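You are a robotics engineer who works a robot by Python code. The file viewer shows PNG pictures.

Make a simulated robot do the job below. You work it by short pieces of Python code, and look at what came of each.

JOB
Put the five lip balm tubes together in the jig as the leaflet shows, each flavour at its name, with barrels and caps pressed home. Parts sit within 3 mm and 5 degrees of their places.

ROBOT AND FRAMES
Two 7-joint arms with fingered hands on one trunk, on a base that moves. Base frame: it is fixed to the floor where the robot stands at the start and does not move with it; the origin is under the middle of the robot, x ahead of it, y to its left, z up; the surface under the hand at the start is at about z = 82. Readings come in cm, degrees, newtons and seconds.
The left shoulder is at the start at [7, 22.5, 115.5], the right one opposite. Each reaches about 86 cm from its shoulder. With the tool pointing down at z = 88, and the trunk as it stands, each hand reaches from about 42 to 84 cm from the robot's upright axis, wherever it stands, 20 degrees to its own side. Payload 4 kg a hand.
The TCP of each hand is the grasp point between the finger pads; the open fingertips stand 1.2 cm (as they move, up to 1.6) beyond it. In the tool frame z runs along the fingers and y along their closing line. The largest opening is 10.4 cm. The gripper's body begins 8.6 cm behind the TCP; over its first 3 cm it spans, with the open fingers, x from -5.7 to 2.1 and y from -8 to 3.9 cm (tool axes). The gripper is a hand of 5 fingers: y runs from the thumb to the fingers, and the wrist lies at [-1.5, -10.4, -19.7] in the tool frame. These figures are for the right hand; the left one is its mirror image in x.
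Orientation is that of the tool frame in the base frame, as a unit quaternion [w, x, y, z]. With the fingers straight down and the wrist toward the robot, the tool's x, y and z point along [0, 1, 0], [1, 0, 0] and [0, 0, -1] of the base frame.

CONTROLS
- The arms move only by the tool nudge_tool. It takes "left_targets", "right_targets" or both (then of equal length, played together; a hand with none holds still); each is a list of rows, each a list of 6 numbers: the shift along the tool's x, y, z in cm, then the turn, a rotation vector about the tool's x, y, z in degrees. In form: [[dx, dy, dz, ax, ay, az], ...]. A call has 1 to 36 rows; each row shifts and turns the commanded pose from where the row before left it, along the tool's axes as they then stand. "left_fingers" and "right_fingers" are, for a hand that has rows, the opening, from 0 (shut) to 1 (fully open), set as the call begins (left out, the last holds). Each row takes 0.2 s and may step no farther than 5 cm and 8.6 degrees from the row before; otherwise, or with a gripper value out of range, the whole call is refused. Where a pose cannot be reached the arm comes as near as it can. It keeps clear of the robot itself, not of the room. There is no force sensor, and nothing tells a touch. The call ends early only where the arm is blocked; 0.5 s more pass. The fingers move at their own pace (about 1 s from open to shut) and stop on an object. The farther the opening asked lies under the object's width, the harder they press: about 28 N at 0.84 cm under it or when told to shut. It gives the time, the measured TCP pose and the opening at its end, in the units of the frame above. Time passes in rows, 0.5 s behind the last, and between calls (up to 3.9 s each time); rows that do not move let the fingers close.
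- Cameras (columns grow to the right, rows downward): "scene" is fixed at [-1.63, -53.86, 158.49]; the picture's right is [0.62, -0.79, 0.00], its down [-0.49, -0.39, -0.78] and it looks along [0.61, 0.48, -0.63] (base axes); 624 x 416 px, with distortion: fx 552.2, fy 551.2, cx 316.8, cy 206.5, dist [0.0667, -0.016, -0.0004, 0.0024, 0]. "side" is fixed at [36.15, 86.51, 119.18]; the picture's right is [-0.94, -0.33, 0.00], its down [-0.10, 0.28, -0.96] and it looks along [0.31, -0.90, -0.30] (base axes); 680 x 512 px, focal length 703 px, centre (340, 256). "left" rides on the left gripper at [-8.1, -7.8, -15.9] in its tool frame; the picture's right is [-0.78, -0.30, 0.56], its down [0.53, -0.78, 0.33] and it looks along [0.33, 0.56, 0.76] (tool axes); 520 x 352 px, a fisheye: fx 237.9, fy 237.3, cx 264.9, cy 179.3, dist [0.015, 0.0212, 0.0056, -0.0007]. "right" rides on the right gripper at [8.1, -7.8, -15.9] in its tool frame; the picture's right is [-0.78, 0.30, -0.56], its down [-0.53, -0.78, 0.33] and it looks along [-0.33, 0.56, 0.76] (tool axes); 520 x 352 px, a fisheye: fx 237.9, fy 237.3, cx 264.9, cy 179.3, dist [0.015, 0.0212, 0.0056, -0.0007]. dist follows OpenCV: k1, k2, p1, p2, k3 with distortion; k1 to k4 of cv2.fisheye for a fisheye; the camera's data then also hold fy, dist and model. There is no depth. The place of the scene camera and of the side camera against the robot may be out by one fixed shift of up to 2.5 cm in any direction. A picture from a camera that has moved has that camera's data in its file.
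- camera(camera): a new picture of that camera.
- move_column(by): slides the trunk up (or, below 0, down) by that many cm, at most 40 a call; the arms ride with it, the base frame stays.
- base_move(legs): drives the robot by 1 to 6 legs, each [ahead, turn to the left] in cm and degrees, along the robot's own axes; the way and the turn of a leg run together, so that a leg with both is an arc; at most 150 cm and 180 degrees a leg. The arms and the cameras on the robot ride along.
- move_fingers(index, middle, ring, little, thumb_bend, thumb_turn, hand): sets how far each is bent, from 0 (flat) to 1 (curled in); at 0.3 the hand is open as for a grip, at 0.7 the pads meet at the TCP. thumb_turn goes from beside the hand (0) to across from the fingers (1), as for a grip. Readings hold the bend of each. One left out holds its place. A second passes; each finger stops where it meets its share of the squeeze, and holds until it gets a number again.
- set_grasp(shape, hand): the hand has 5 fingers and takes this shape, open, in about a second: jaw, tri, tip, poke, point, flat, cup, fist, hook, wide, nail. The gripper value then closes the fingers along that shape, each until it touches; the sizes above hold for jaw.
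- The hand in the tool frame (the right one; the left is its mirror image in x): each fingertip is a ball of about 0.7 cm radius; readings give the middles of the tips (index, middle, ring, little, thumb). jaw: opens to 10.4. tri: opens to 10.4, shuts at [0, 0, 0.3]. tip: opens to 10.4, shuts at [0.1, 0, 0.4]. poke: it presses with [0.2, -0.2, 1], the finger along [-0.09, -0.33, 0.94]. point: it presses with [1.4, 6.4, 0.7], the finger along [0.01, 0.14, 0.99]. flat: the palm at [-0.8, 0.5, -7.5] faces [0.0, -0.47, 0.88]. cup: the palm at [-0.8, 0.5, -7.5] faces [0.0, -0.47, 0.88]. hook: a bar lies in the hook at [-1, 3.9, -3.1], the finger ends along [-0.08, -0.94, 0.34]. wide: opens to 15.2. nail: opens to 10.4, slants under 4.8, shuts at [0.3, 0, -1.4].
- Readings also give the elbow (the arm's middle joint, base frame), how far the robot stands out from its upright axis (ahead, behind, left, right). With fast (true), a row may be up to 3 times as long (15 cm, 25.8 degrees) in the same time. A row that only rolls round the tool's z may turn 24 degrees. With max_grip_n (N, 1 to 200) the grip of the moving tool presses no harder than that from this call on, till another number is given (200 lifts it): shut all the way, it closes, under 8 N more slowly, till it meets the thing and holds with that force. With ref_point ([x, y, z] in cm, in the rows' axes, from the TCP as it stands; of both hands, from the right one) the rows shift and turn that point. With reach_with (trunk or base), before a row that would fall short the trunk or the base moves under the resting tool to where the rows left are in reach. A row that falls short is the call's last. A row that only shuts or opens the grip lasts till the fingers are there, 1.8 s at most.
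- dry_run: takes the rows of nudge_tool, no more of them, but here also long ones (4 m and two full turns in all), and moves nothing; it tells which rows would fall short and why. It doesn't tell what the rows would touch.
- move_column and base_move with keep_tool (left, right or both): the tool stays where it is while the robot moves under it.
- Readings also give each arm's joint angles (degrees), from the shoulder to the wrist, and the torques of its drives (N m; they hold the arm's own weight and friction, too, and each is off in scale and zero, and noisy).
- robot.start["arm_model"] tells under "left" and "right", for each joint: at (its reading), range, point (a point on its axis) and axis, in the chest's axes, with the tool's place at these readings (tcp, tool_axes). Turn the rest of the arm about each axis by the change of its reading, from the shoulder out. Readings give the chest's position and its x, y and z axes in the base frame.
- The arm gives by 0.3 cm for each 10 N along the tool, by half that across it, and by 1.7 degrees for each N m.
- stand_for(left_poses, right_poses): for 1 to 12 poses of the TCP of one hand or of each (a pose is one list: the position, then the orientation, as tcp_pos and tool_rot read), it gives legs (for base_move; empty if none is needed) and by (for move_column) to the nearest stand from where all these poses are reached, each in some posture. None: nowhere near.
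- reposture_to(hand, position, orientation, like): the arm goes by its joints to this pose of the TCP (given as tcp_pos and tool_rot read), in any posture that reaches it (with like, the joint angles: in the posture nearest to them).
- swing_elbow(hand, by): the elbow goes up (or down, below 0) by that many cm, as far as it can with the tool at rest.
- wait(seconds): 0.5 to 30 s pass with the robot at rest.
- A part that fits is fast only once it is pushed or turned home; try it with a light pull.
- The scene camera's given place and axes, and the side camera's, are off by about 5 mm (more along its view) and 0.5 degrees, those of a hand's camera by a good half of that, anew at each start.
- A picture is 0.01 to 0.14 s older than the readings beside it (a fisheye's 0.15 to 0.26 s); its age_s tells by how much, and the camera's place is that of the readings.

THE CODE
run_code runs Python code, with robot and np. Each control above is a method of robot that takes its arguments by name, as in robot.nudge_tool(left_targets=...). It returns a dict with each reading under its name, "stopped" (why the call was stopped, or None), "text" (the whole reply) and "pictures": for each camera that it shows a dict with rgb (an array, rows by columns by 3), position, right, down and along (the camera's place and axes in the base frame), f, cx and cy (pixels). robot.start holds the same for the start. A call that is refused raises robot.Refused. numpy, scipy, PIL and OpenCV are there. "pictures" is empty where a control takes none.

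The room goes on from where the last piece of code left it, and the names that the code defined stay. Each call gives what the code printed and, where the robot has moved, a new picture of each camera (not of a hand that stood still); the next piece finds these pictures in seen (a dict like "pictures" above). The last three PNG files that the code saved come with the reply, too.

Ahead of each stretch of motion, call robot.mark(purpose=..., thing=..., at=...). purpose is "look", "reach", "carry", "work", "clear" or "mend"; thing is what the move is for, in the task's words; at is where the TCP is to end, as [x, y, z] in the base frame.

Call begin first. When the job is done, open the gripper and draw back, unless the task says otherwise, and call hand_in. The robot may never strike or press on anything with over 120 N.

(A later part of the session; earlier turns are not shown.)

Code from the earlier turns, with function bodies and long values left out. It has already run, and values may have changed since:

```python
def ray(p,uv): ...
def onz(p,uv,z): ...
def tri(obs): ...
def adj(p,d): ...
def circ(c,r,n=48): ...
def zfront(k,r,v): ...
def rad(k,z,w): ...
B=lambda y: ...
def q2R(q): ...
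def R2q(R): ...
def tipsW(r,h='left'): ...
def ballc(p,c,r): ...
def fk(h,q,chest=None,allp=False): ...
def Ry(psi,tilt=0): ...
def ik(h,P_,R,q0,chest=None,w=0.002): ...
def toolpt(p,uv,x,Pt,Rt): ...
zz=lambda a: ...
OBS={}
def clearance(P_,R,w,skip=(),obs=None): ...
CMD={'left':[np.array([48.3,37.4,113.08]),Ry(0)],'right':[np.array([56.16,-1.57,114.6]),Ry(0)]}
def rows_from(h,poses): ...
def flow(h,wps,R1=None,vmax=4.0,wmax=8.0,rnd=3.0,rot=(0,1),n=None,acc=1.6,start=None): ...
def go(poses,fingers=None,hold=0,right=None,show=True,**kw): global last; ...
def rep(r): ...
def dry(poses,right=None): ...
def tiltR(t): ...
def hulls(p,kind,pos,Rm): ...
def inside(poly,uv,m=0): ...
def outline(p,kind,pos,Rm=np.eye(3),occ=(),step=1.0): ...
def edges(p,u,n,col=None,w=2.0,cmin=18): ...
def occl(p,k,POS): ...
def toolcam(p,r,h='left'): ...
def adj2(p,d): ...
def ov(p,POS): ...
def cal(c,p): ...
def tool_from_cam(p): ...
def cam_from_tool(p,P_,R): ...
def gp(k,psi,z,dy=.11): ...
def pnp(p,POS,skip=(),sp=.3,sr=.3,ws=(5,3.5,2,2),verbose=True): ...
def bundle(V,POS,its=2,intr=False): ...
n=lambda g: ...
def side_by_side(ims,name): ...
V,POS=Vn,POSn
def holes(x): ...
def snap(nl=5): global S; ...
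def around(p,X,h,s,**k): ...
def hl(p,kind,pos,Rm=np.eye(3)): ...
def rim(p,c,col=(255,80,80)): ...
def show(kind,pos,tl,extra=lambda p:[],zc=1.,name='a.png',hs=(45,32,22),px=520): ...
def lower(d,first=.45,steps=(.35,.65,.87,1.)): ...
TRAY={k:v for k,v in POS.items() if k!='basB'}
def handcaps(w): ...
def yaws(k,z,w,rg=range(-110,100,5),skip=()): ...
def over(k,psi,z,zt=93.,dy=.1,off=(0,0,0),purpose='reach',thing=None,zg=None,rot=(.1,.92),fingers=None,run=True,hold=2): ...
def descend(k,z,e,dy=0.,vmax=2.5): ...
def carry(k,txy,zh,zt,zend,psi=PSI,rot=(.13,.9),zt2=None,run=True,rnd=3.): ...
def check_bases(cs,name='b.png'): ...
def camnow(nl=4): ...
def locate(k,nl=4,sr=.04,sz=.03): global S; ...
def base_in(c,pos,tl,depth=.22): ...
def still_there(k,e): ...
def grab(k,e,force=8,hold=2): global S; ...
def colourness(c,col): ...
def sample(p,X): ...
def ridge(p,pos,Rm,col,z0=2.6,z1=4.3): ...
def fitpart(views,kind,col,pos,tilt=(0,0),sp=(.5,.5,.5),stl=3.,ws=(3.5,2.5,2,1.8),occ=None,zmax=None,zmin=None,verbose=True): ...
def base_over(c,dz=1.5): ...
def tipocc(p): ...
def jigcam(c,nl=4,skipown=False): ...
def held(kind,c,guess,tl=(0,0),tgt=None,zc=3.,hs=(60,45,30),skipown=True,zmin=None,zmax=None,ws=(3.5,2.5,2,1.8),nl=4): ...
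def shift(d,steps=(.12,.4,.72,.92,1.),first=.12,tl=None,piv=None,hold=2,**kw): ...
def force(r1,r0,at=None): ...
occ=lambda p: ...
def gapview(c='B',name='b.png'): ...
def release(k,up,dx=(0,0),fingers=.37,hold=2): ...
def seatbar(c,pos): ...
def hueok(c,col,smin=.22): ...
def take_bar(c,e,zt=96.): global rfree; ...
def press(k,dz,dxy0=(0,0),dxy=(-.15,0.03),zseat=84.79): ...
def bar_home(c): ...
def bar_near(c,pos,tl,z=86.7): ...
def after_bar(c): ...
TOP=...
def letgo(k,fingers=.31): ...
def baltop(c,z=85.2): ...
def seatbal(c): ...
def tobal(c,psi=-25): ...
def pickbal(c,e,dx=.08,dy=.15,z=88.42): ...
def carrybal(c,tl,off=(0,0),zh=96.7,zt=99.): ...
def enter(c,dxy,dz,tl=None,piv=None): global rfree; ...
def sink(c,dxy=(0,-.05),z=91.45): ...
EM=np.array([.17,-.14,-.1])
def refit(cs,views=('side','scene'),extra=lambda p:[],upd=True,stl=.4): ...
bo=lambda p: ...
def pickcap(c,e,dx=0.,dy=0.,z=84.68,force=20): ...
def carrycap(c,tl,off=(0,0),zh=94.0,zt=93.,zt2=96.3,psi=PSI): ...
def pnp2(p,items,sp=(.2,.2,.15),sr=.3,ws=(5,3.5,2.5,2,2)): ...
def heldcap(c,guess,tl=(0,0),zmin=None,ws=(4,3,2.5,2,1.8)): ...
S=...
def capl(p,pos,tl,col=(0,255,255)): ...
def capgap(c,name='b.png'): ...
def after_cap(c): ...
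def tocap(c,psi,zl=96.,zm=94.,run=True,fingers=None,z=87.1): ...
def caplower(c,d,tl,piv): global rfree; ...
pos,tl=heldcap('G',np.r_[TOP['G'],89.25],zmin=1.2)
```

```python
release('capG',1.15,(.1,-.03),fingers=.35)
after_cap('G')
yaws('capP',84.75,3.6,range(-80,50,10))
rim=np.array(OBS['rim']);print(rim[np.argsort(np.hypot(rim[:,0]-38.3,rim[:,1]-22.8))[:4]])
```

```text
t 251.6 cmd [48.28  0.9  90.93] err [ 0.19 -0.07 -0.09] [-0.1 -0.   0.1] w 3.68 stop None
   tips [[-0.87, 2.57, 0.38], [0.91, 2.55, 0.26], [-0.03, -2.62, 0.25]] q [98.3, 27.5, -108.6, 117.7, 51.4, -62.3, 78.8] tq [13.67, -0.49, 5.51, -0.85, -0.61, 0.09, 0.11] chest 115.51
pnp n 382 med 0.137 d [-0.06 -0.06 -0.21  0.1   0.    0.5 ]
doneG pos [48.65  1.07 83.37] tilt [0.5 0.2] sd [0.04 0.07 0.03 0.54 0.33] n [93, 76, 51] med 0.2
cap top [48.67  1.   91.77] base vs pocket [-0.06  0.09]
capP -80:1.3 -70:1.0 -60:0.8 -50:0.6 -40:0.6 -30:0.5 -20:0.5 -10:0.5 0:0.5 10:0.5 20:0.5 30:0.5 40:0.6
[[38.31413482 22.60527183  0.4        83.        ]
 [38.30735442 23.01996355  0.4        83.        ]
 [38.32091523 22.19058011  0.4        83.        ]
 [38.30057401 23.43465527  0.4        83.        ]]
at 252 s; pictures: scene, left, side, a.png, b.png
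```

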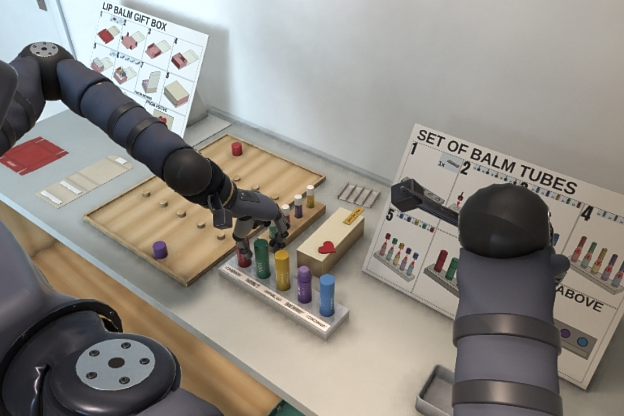

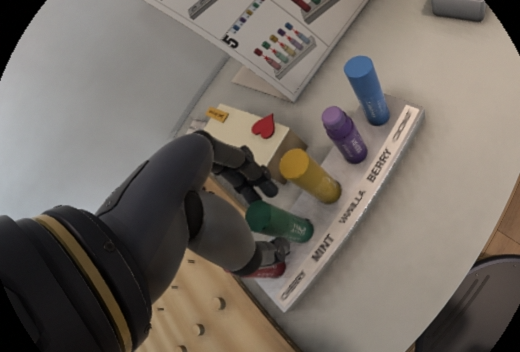

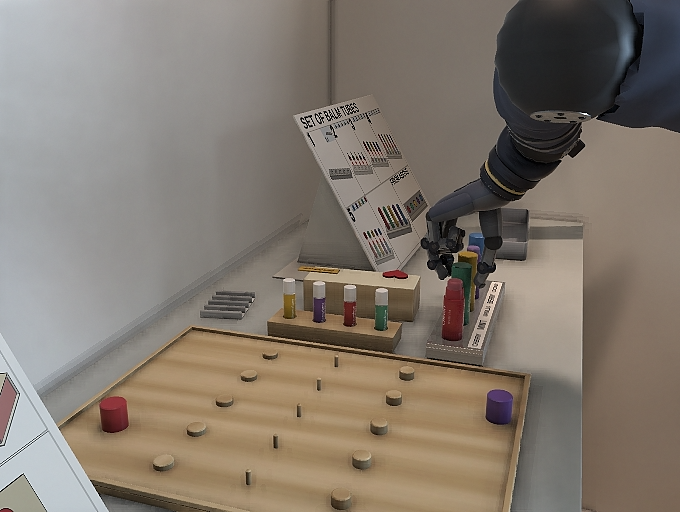

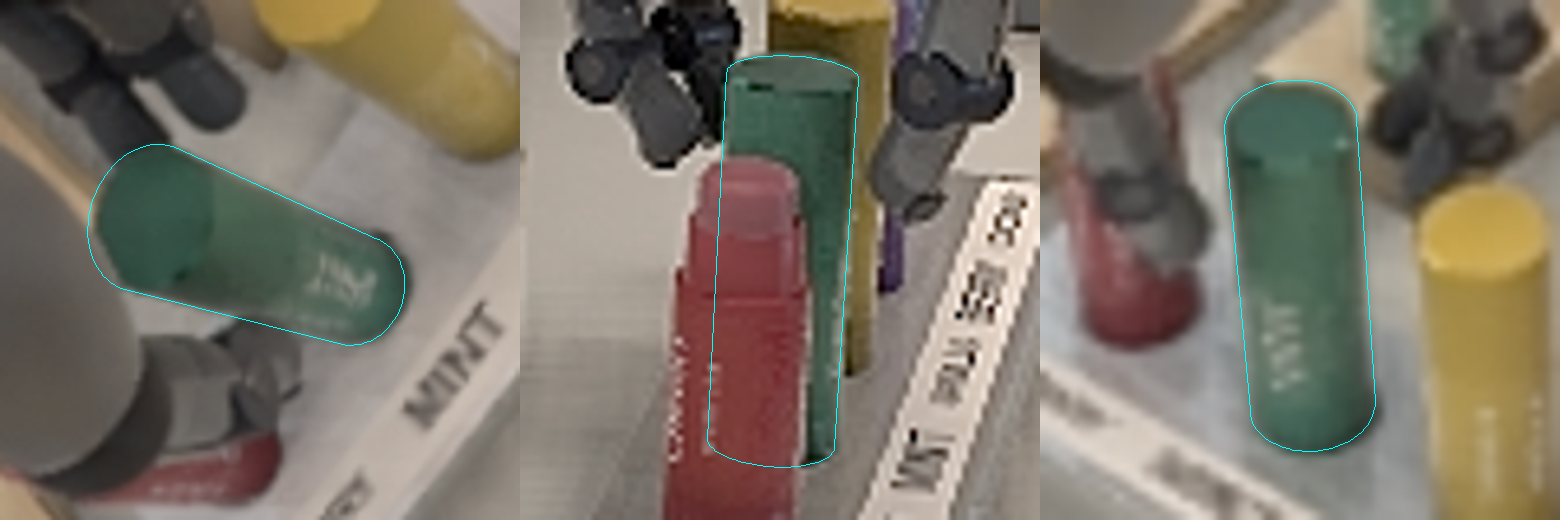

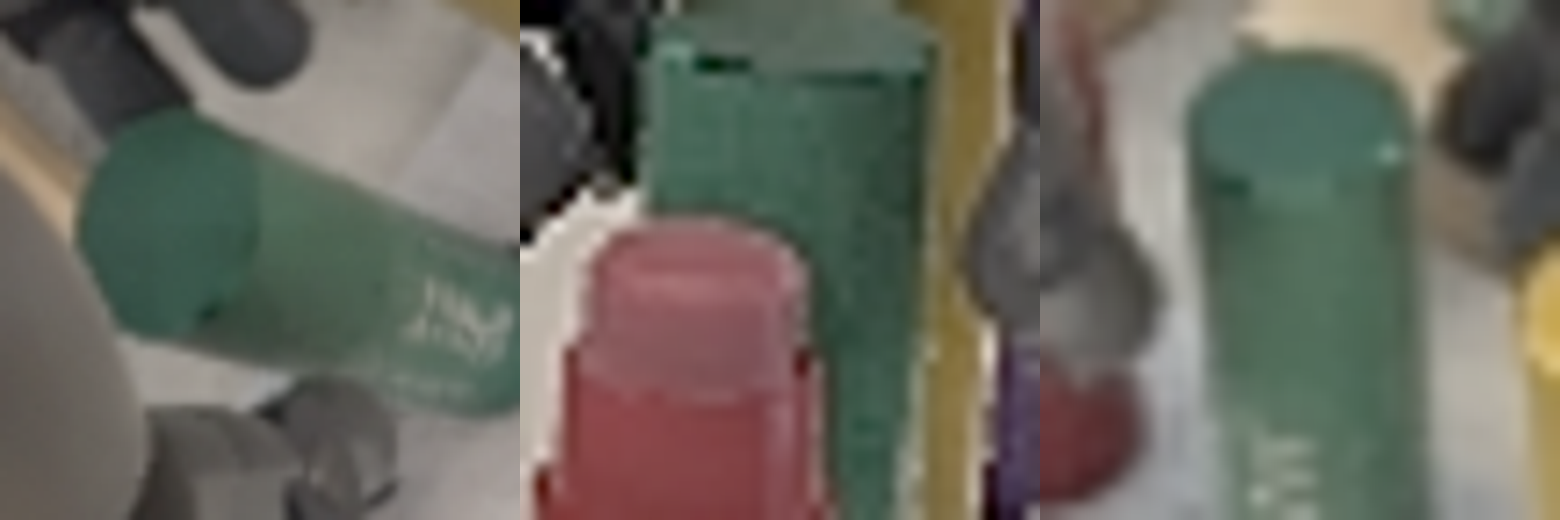

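```python
g=gp('capP',-25,87.1,0);P0=CMD['left'][0]
pl=flow('left',[np.r_[P0[:2],96.2],np.r_[g[:2],93.],g],Ry(-25),rnd=2.8,vmax=4.4,rot=(.15,.9))
txt=robot.dry_run(left_targets=rows_from('left',pl+[(np.r_[g[:2],84.7],Ry(-25))]))['text'];print(txt)
assert 'every row is in reach' in txt
e=tocap('P',-25,zl=96.2,zm=93.)
```

```text
every row is in reach
left fingertips at the last pose, as now bent (base frame): [[42.8, 19.9, 84.2], [43.6, 21.5, 84.3], [41.3, 24.3, 90.4], [41.8, 25.4, 91.1], [38.6, 22.8, 84.3]]
10 rows [0.4, 2.1, 2.6, 2.4, 4.1, 7.3, 6.8, 3.9, 1.8, 1.1]
t 254.1 cmd [40.59 21.77 87.1 ] err [ 0.23  0.11 -0.19] [ 0.1 -0.2  0.3] w 3.78 stop None
   tips [[-0.87, 2.57, 0.38], [0.91, 2.55, 0.26], [-0.03, -2.62, 0.25]] q [94.9, 74.1, -116.9, 137.7, 42.6, -49.1, 56.2] tq [7.32, -1.19, 4.47, 0.74, -0.49, 0.42, 0.11] chest 115.54
pnp n 85 med 0.102 d [-0.15 -0.    0.   -0.    0.    0.26 -0.12]
tool-cmd [ 0.22  0.08 -0.29] [ 0.06 -0.1   0.38] tool-reading [-0.01 -0.03 -0.1 ] part in tool [-0.14  0.04  4.21]
at 254 s; pictures: scene, left, side, a.png
```

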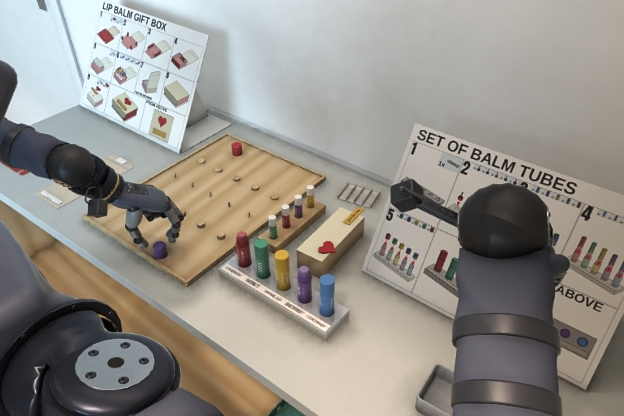

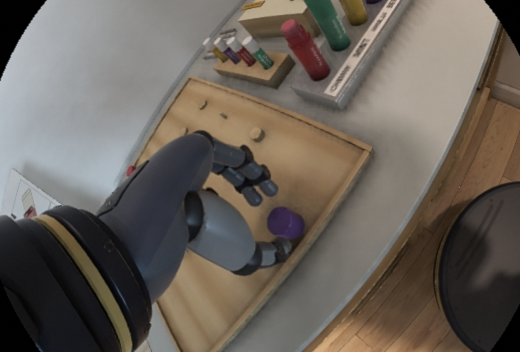

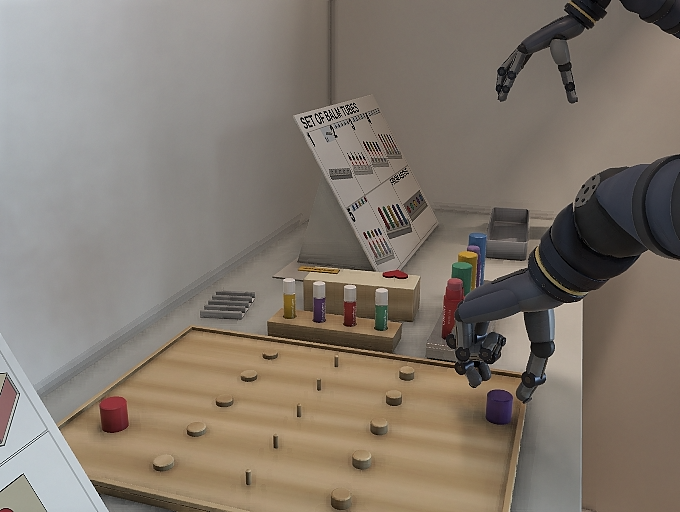

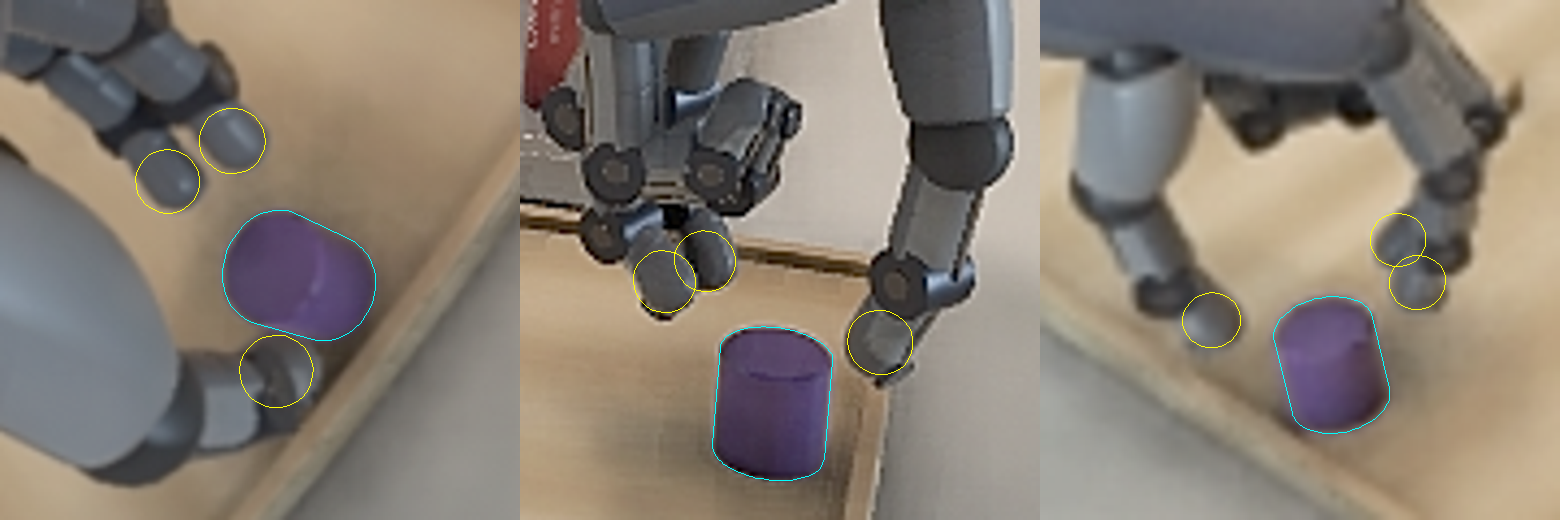

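```python
k='capP';ee=.75*e+.25*EM;P0,R=CMD['left'];g=np.r_[POS[k][:2],84.82]-ee*[1,1,0]
go(flow('left',[np.r_[g[:2],P0[2]-.8],g],vmax=2.,acc=.8,rnd=.6),hold=0)
assert still_there(k,ee)
go([],fingers=0,hold=3,max_grip_n=20);TRAY.pop(k);OBS.pop(k)
snap(3);pos,tl=fitpart([S['side'],S['scene']],'cap','P',POS[k].copy(),occ=tipocc,ws=(3,2.5,2,1.8));print(np.round(pos-CMD['left'][0],2));show('cap',pos,tl,zc=1.3,hs=(50,50,28))
```

```text
t 255.2 cmd [40.58 21.68 84.82] err [ 0.27 -0.   -0.08] [ 0.1 -0.2  0.3] w 3.78 stop None
   tips [[-0.87, 2.57, 0.38], [0.91, 2.55, 0.26], [-0.03, -2.62, 0.25]] q [93.1, 72.2, -120.0, 136.0, 36.7, -46.9, 60.2] tq [7.12, -0.91, 4.62, 1.01, -0.38, 0.43, 0.08] chest 115.65
colour share 1.0
t 256.9 cmd [40.58 21.68 84.82] err [ 0.24 -0.01 -0.06] [ 0.1 -0.2  0.3] w 1.92 stop None
   tips [[-0.94, 1.51, 0.38], [0.95, 1.58, 0.28], [-0.02, -1.65, 0.16]] q [93.1, 72.3, -120.0, 136.1, 36.6, -46.9, 60.2] tq [7.3, -0.56, 4.54, 1.13, -0.41, 0.35, 0.12] chest 115.65
capP pos [40.88 21.64 82.64] tilt [-0.7  3.6] sd [0.03 0.05 0.02 1.51 1.81] n [102, 42] med 0.13
[ 0.3  -0.04 -2.18]
at 257 s; pictures: scene, left, side, a.png
```

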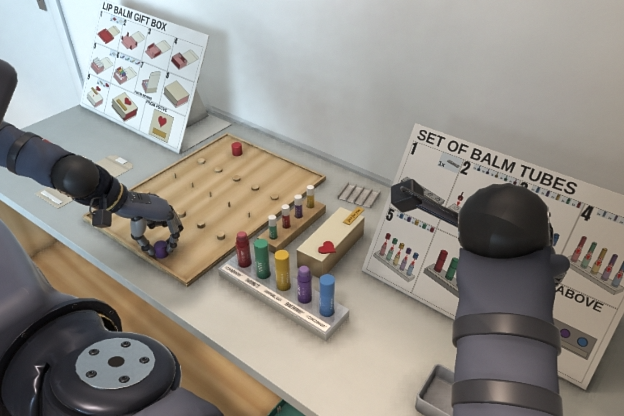

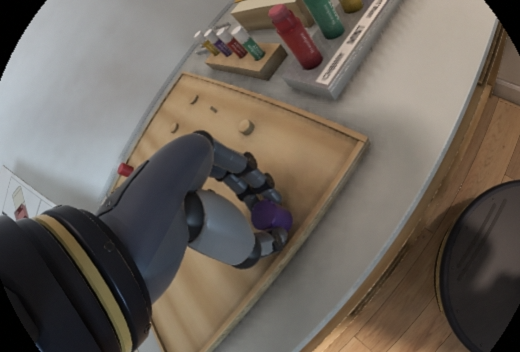

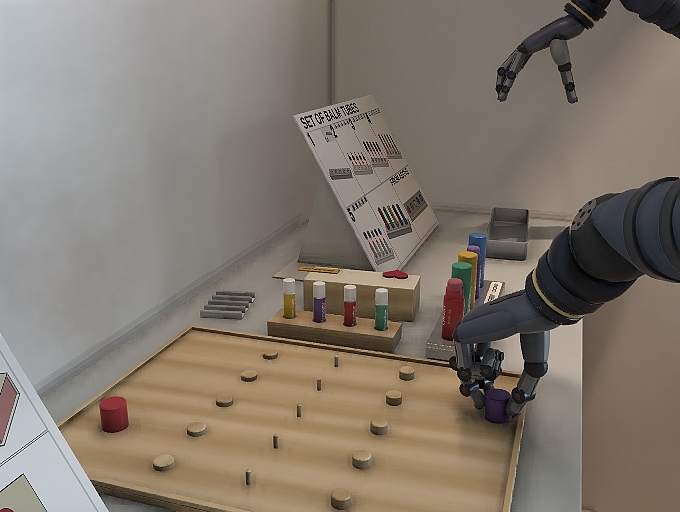

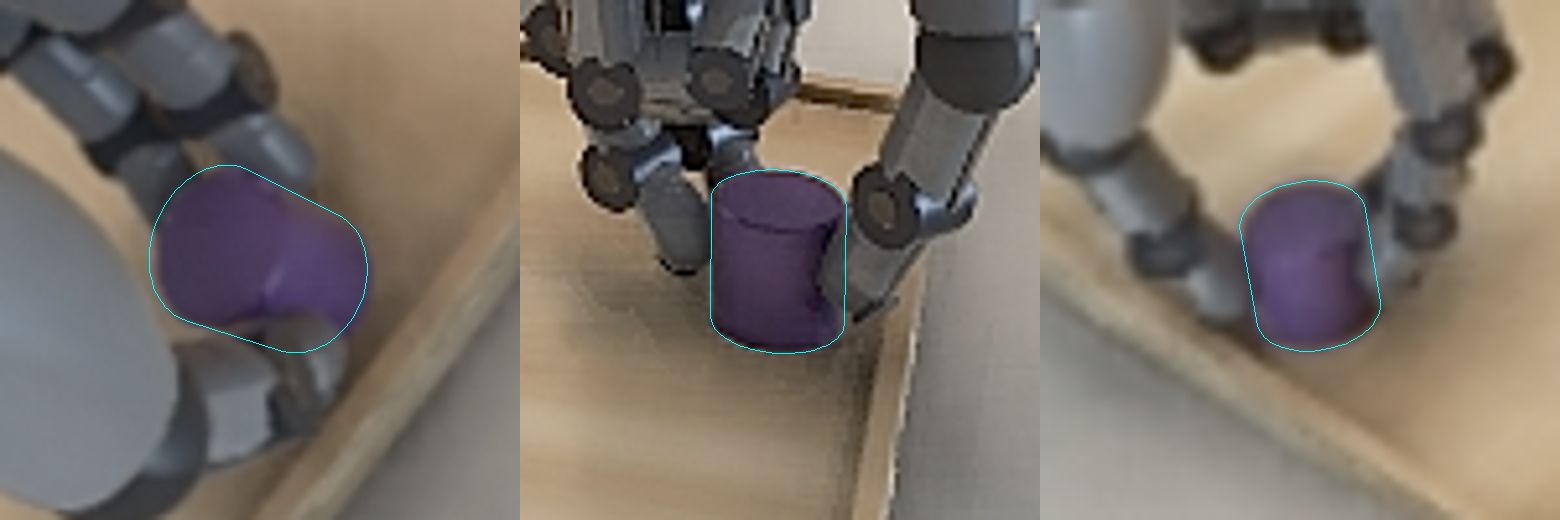

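```python
pos,tl=carrycap('P',(0,1.5),off=(.25,.0),zh=94.1,zt=95.3,zt2=97.)
```

```text
13 rows, cap clearance [1.2, 3.9, 7.8, 10.4, 9.2, 5.8, 3.5, 2.9, 2.7, 2.9, 3.0, 1.3, 0.6] hand (np.float64(2.0725979491008246), 'jB')
t 260.0 cmd [48.36 -9.01 94.1 ] err [ 0.2   0.1  -0.08] [-0.   0.   0.3] w 1.72 stop None
   tips [[-0.77, 1.48, 0.45], [1.06, 1.48, 0.22], [-0.02, -1.65, 0.16]] q [100.7, 11.2, -104.3, 107.4, 57.1, -66.2, 82.5] tq [14.28, 1.23, 5.69, -1.41, -0.74, 0.03, 0.15] chest 115.54
pnp n 324 med 0.158 d [-0.05  0.05 -0.    0.05  0.05  0.16]
capP pos [48.71 -8.93 91.89] tilt [0. 0.] sd [0.03 0.05 0.02 1.18 1.73] n [67, 44] med 0.13
capP pos [48.79 -8.83 91.74] tilt [1.1 4.7] sd [0.13 0.03 0.17 1.47 4.74] n [74] med 0.11
off [-0.05  0.11  2.71] part-cmd [ 0.35  0.08 -2.21]
at 260 s; pictures: scene, left, side, a.png
```

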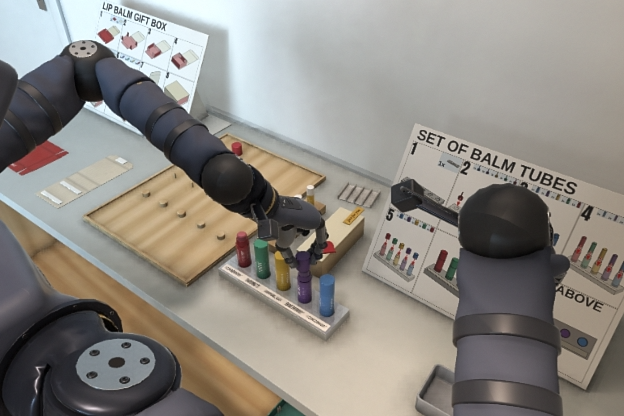

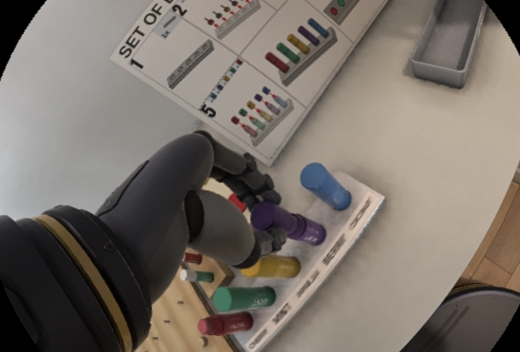

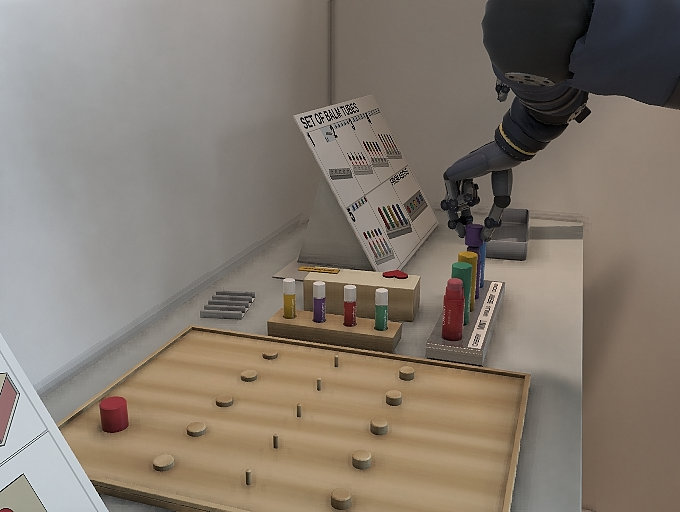

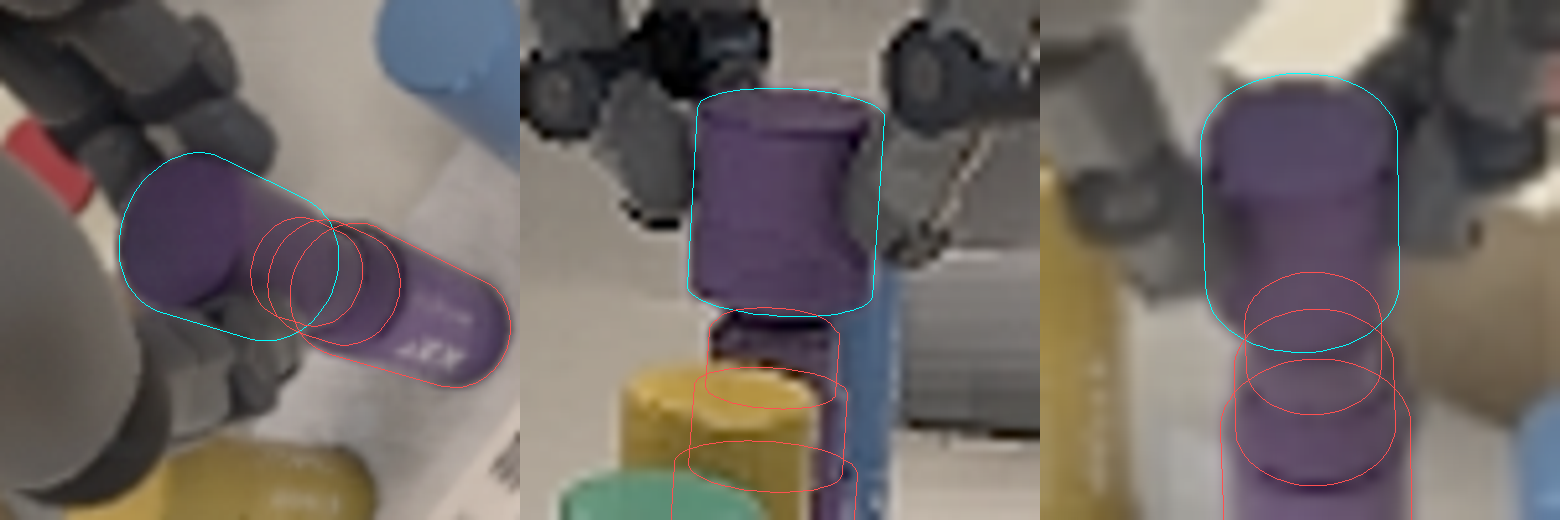

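```python
pos,tl=caplower('P',(.06,-.06,-1.2),(0,0),pos)
```

```text
t 261.3 cmd [48.42 -9.07 92.9 ] err [ 0.18  0.1  -0.2 ] [-0.   0.   0.3] w 1.73 stop None
   tips [[-0.73, 1.37, 0.32], [1.06, 1.48, 0.22], [0.11, -1.71, 0.23]] q [99.3, 10.8, -105.1, 106.9, 55.3, -65.9, 83.2] tq [14.01, 0.19, 5.86, -1.59, -0.73, 0.11, 0.13] chest 115.54
(array([-0.1,  0.7,  0.4]), array([-0.11, -0.76,  0.12, -0.22,  0.01, -0.06, -0.04]))
pnp n 349 med 0.164 d [-0.05  0.05  0.24  0.11  0.    0.2 ]
capP pos [48.76 -8.91 90.84] tilt [ 4.1 -1.2] sd [0.04 0.08 0.04 2.14 2.18] n [48, 39] med 0.28
capP pos [48.6  -8.92 91.18] tilt [3.9 1. ] sd [0.21 0.05 0.36 2.4  4.45] n [69] med 0.18
off [0.01 0.13 1.66] part-cmd [ 0.35  0.16 -2.06]
middle off [-0.02  0.03]
at 261 s; pictures: scene, left, side, a.png
```

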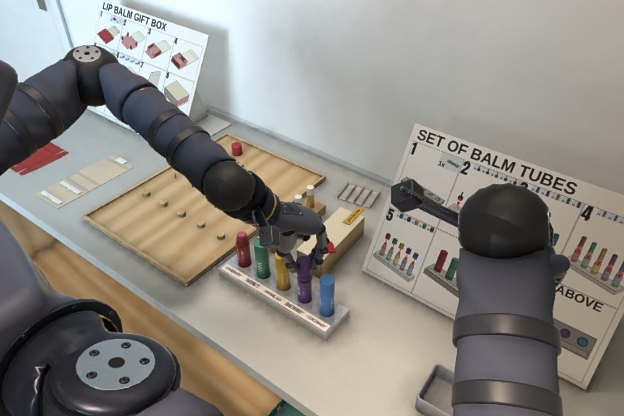

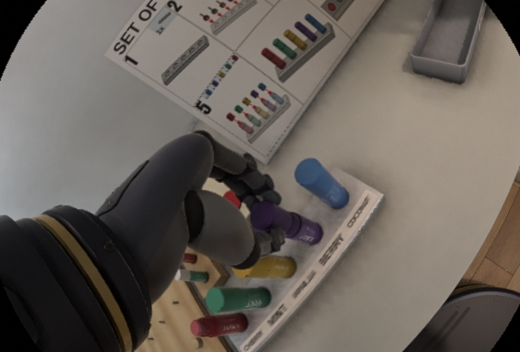

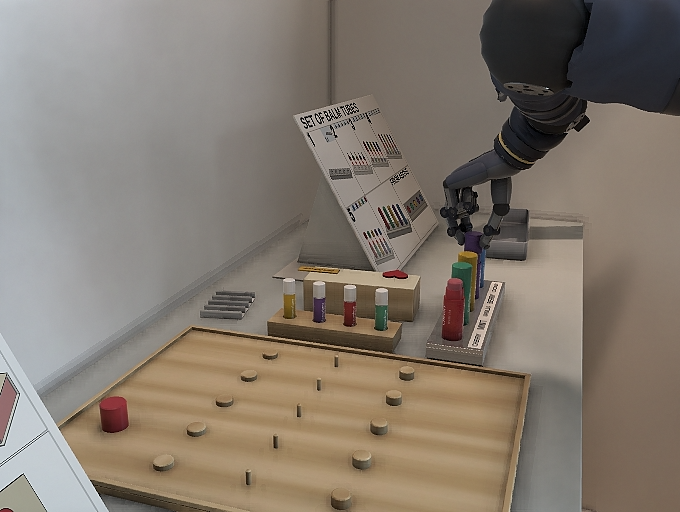

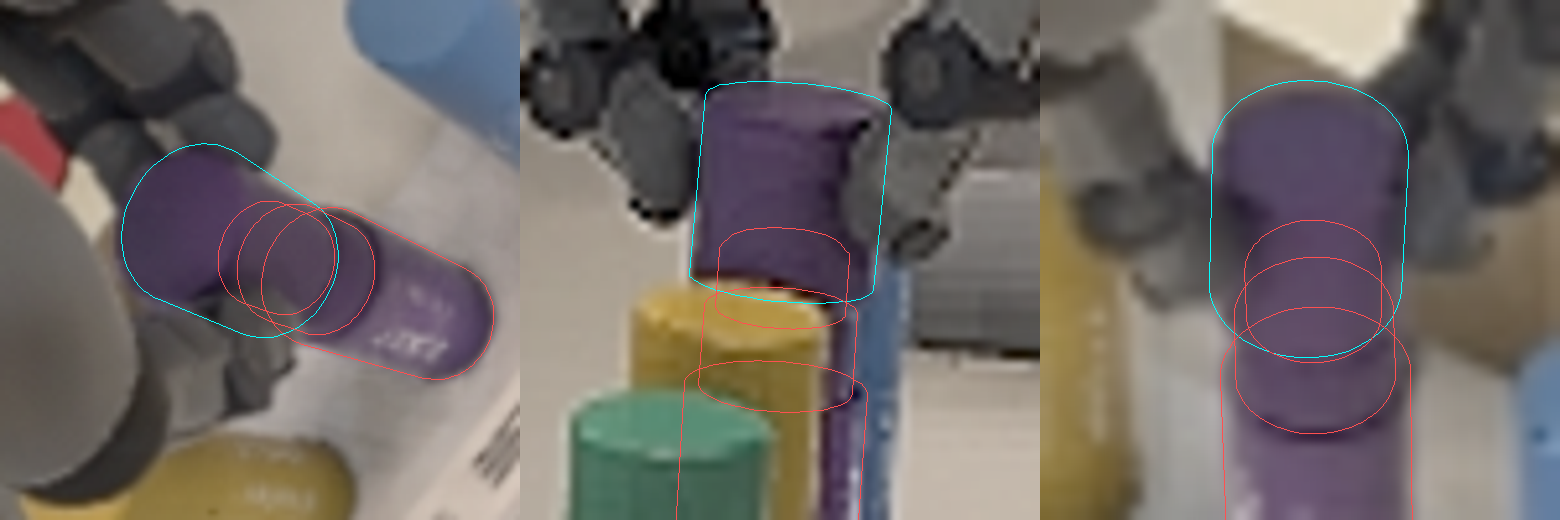

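```python
press('capP',90.0-CMD['left'][0][2],dxy0=(.03,0),dxy=(-.08,.06),zseat=90.)
pos,tl=heldcap('P',np.r_[TOP['P'],89.25],zmin=1.6);capgap('P')
```

```text
t 263.0 cmd [48.37 -9.01 90.  ] err [ 0.17 -0.07  0.98] [-0.4 -0.5  0.1] w 1.89 stop None
   tips [[-0.83, 1.26, 0.25], [1.06, 1.48, 0.22], [0.23, -1.68, 0.17]] q [97.5, 10.3, -106.9, 106.6, 51.8, -64.8, 85.0] tq [6.98, -0.82, -0.79, 0.25, 1.36, -0.2, -0.01] chest 115.46
force (array([ 2.5, -0.6, 16.4]), array([ 0.2 , -0.8 , -0.03, -0.24,  0.04, -0.04, -0.02]))
pnp n 380 med 0.134 d [-0.03  0.07 -0.04 -0.12 -0.02  0.26]
capP pos [48.78 -9.06 89.19] tilt [-2.2 -1.6] sd [0.09 0.09 0.04 3.09 2.69] n [28, 32] med 0.13
capP pos [49.09 -9.07 88.72] tilt [-6.3  3.5] sd [0.2  0.1  0.23 3.4  4.17] n [61] med 0.15
off [ 0.03 -0.02  0.01] part-cmd [ 0.42 -0.05 -0.81]
at 263 s; pictures: scene, left, side, a.png, b.png
```

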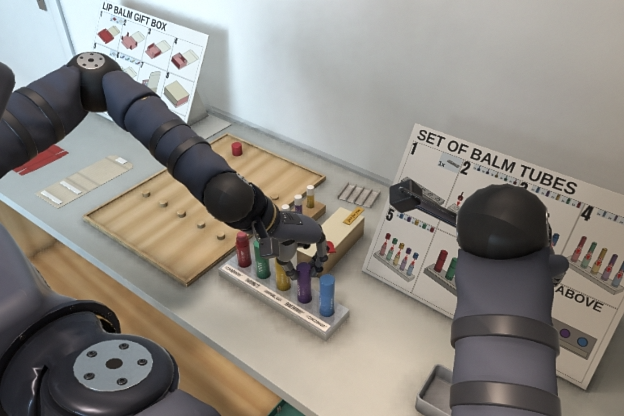

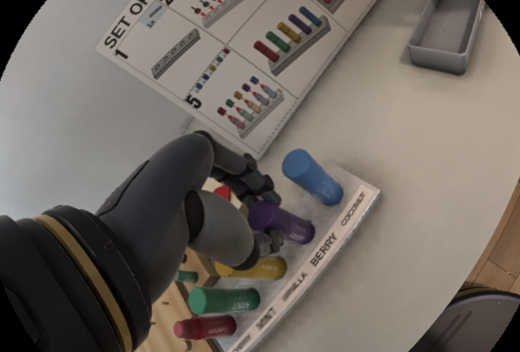

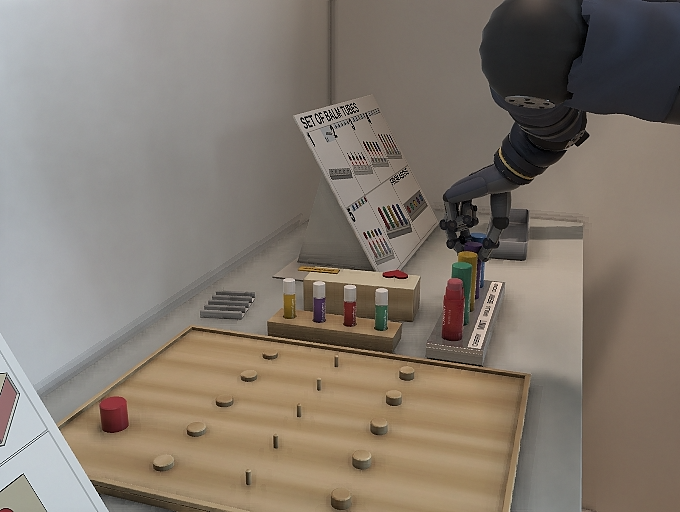

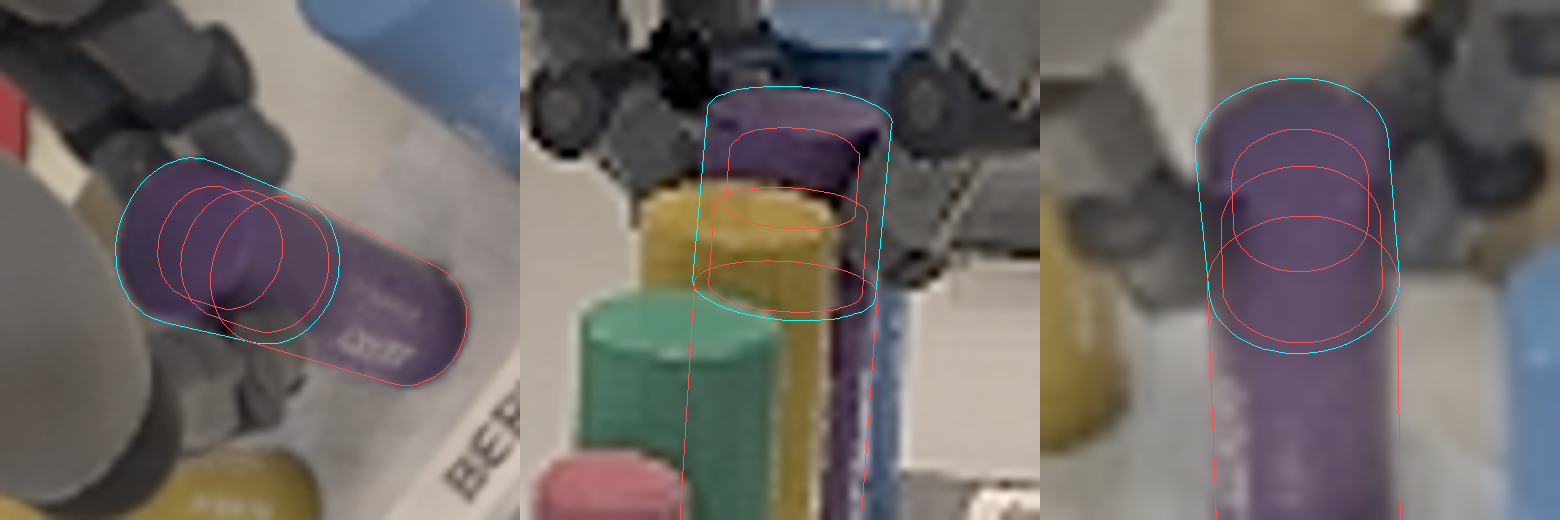

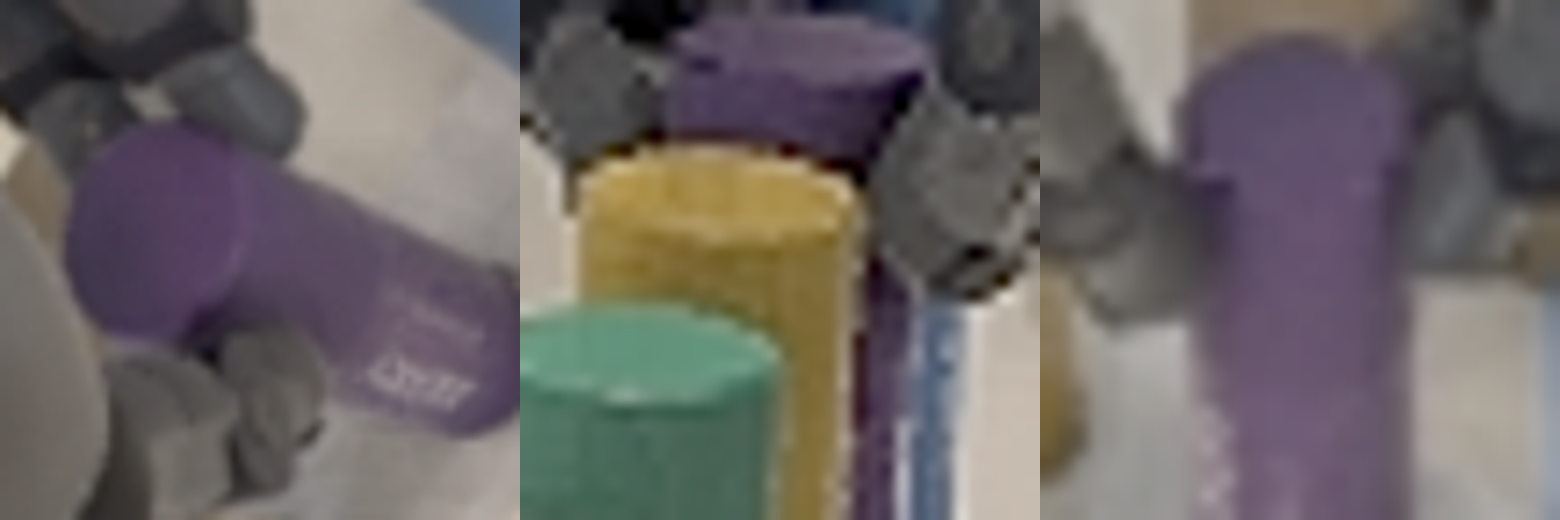

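```python
release('capP',1.15,(.1,-.04),fingers=.37)
after_cap('P')
for psi in (-20,-10,0):
    g=gp('capR',psi,87.1,0);P0=CMD['left'][0]
    pl=flow('left',[np.r_[P0[:2],96.4],np.r_[g[:2],92.],g],Ry(psi),rnd=2.8,vmax=4.4,rot=(.15,.9))
    print(psi,robot.dry_run(left_targets=rows_from('left',pl+[(np.r_[g[:2],84.6],Ry(psi))]))['text'])
    print([float(round(clearance(a,b,3.9)[0],1)) for a,b in pl])
```

```text
t 264.3 cmd [48.47 -9.05 91.15] err [ 0.14 -0.13 -0.01] [ 0.1 -0.1  0.1] w 3.68 stop None
   tips [[-0.77, 2.64, 0.41], [0.93, 2.62, 0.41], [0.04, -2.61, 0.26]] q [97.7, 10.3, -106.5, 106.4, 53.0, -65.0, 84.2] tq [14.58, 0.82, 5.66, -1.29, -0.63, 0.02, 0.1] chest 115.34
pnp n 360 med 0.154 d [-0.02  0.14 -0.1   0.04  0.11  0.24]
doneP pos [48.88 -8.97 83.35] tilt [ 0.  -0.5] sd [0.05 0.02 0.03 0.22 0.44] n [107, 96, 153] med 0.22
cap top [48.81 -8.97 91.75] base vs pocket [0.02 0.05]
-20 every row is in reach
left fingertips at the last pose, as now bent (base frame): [[79.1, 34.7, 84.2], [79.6, 36.3, 84.2], [77.1, 38.9, 90.6], [77.5, 40.0, 91.1], [74.3, 37.2, 84.3]]
[0.4, 2.7, 3.0, 2.9, 3.8, 4.8, 4.3, 5.1, 7.1, 9.3, 9.0, 8.6, 7.3, 5.9, 3.6, 1.7, 1.2]
-10 every row is in reach
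left fingertips at the last pose, as now bent (base frame): [[79.3, 35.1, 84.2], [79.6, 36.7, 84.2], [76.6, 38.9, 90.6], [76.9, 40.1, 91.1], [74.2, 36.8, 84.3]]
[0.4, 2.7, 3.0, 2.9, 3.7, 4.8, 4.3, 5.1, 7.3, 9.3, 9.1, 8.6, 7.1, 5.8, 3.6, 1.7, 1.2]
0 every row is in reach
left fingertips at the last pose, as now bent (base frame): [[79.5, 35.5, 84.1], [79.5, 37.2, 84.1], [76.2, 38.8, 90.5], [76.2, 40.0, 91.0], [74.2, 36.3, 84.2]]
[0.4, 2.7, 3.0, 2.9, 3.7, 4.8, 4.3, 5.2, 7.5, 9.4, 9.1, 8.6, 6.9, 5.8, 3.6, 1.7, 1.2]
at 264 s; pictures: scene, left, side, a.png, b.png
```

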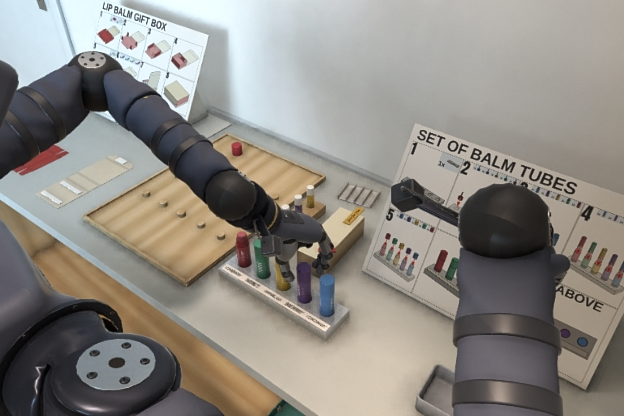

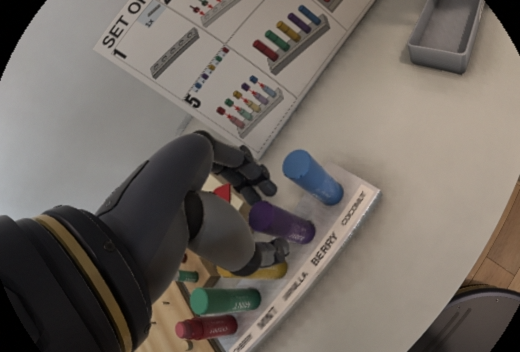

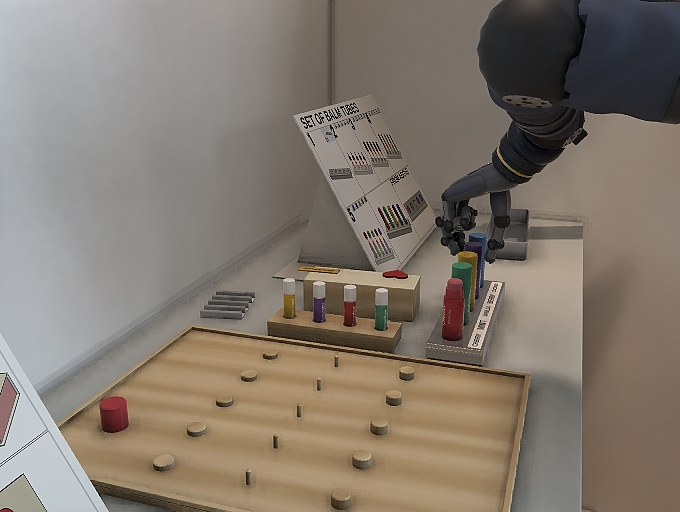

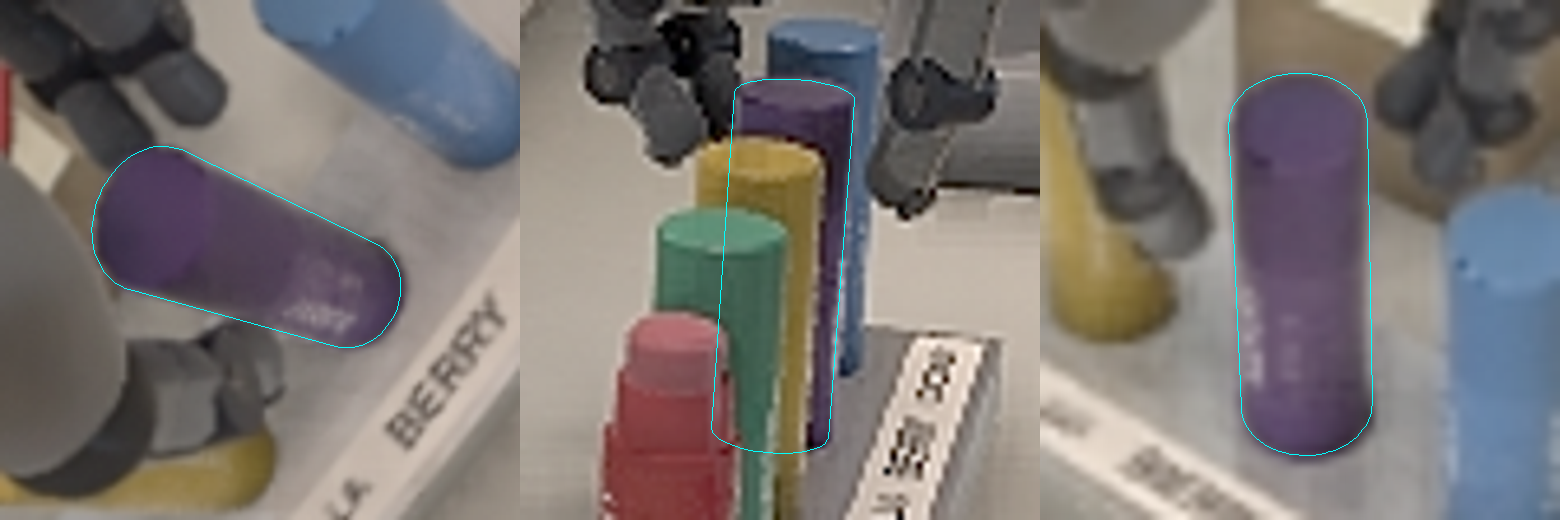

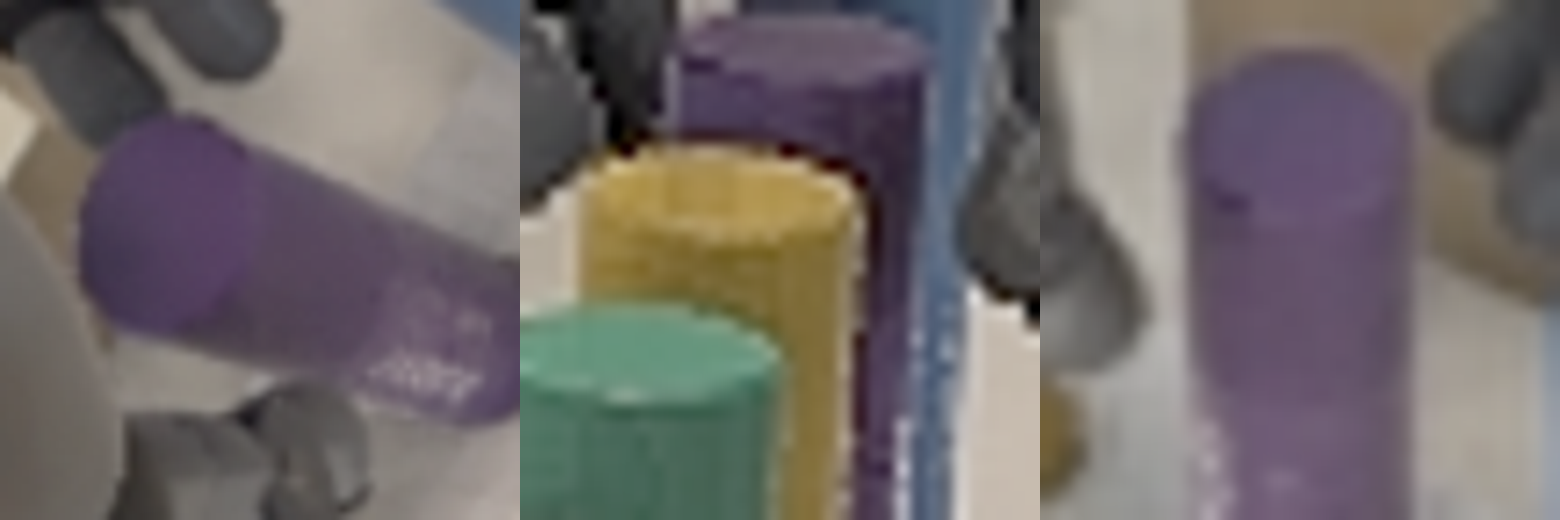

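```python
e=tocap('R',-5,zl=96.4,zm=92.)
```

```text
17 rows [0.4, 2.7, 3.0, 2.9, 3.7, 4.8, 4.3, 5.2, 7.4, 9.3, 9.0, 8.6, 7.0, 5.8, 3.6, 1.7, 1.2]
t 268.2 cmd [76.59 36.27 87.1 ] err [-0.06  0.02 -0.03] [-0.1 -0.1  0.2] w 3.69 stop None
   tips [[-0.77, 2.64, 0.41], [0.93, 2.62, 0.41], [0.04, -2.61, 0.26]] q [85.1, 32.6, -100.7, 36.6, 99.5, -41.7, -1.8] tq [18.73, 1.09, 3.02, -1.45, 0.04, 0.83, 0.12] chest 115.42
pnp n 74 med 0.096 d [-0.02  0.06  0.01  0.    0.    0.   -0.13]
tool-cmd [ 0.07  0.   -0.12] [-0.04 -0.04  0.11] tool-reading [ 0.13 -0.02 -0.09] part in tool [-0.05  0.13  4.38]
at 268 s; pictures: scene, left, side, a.png
```

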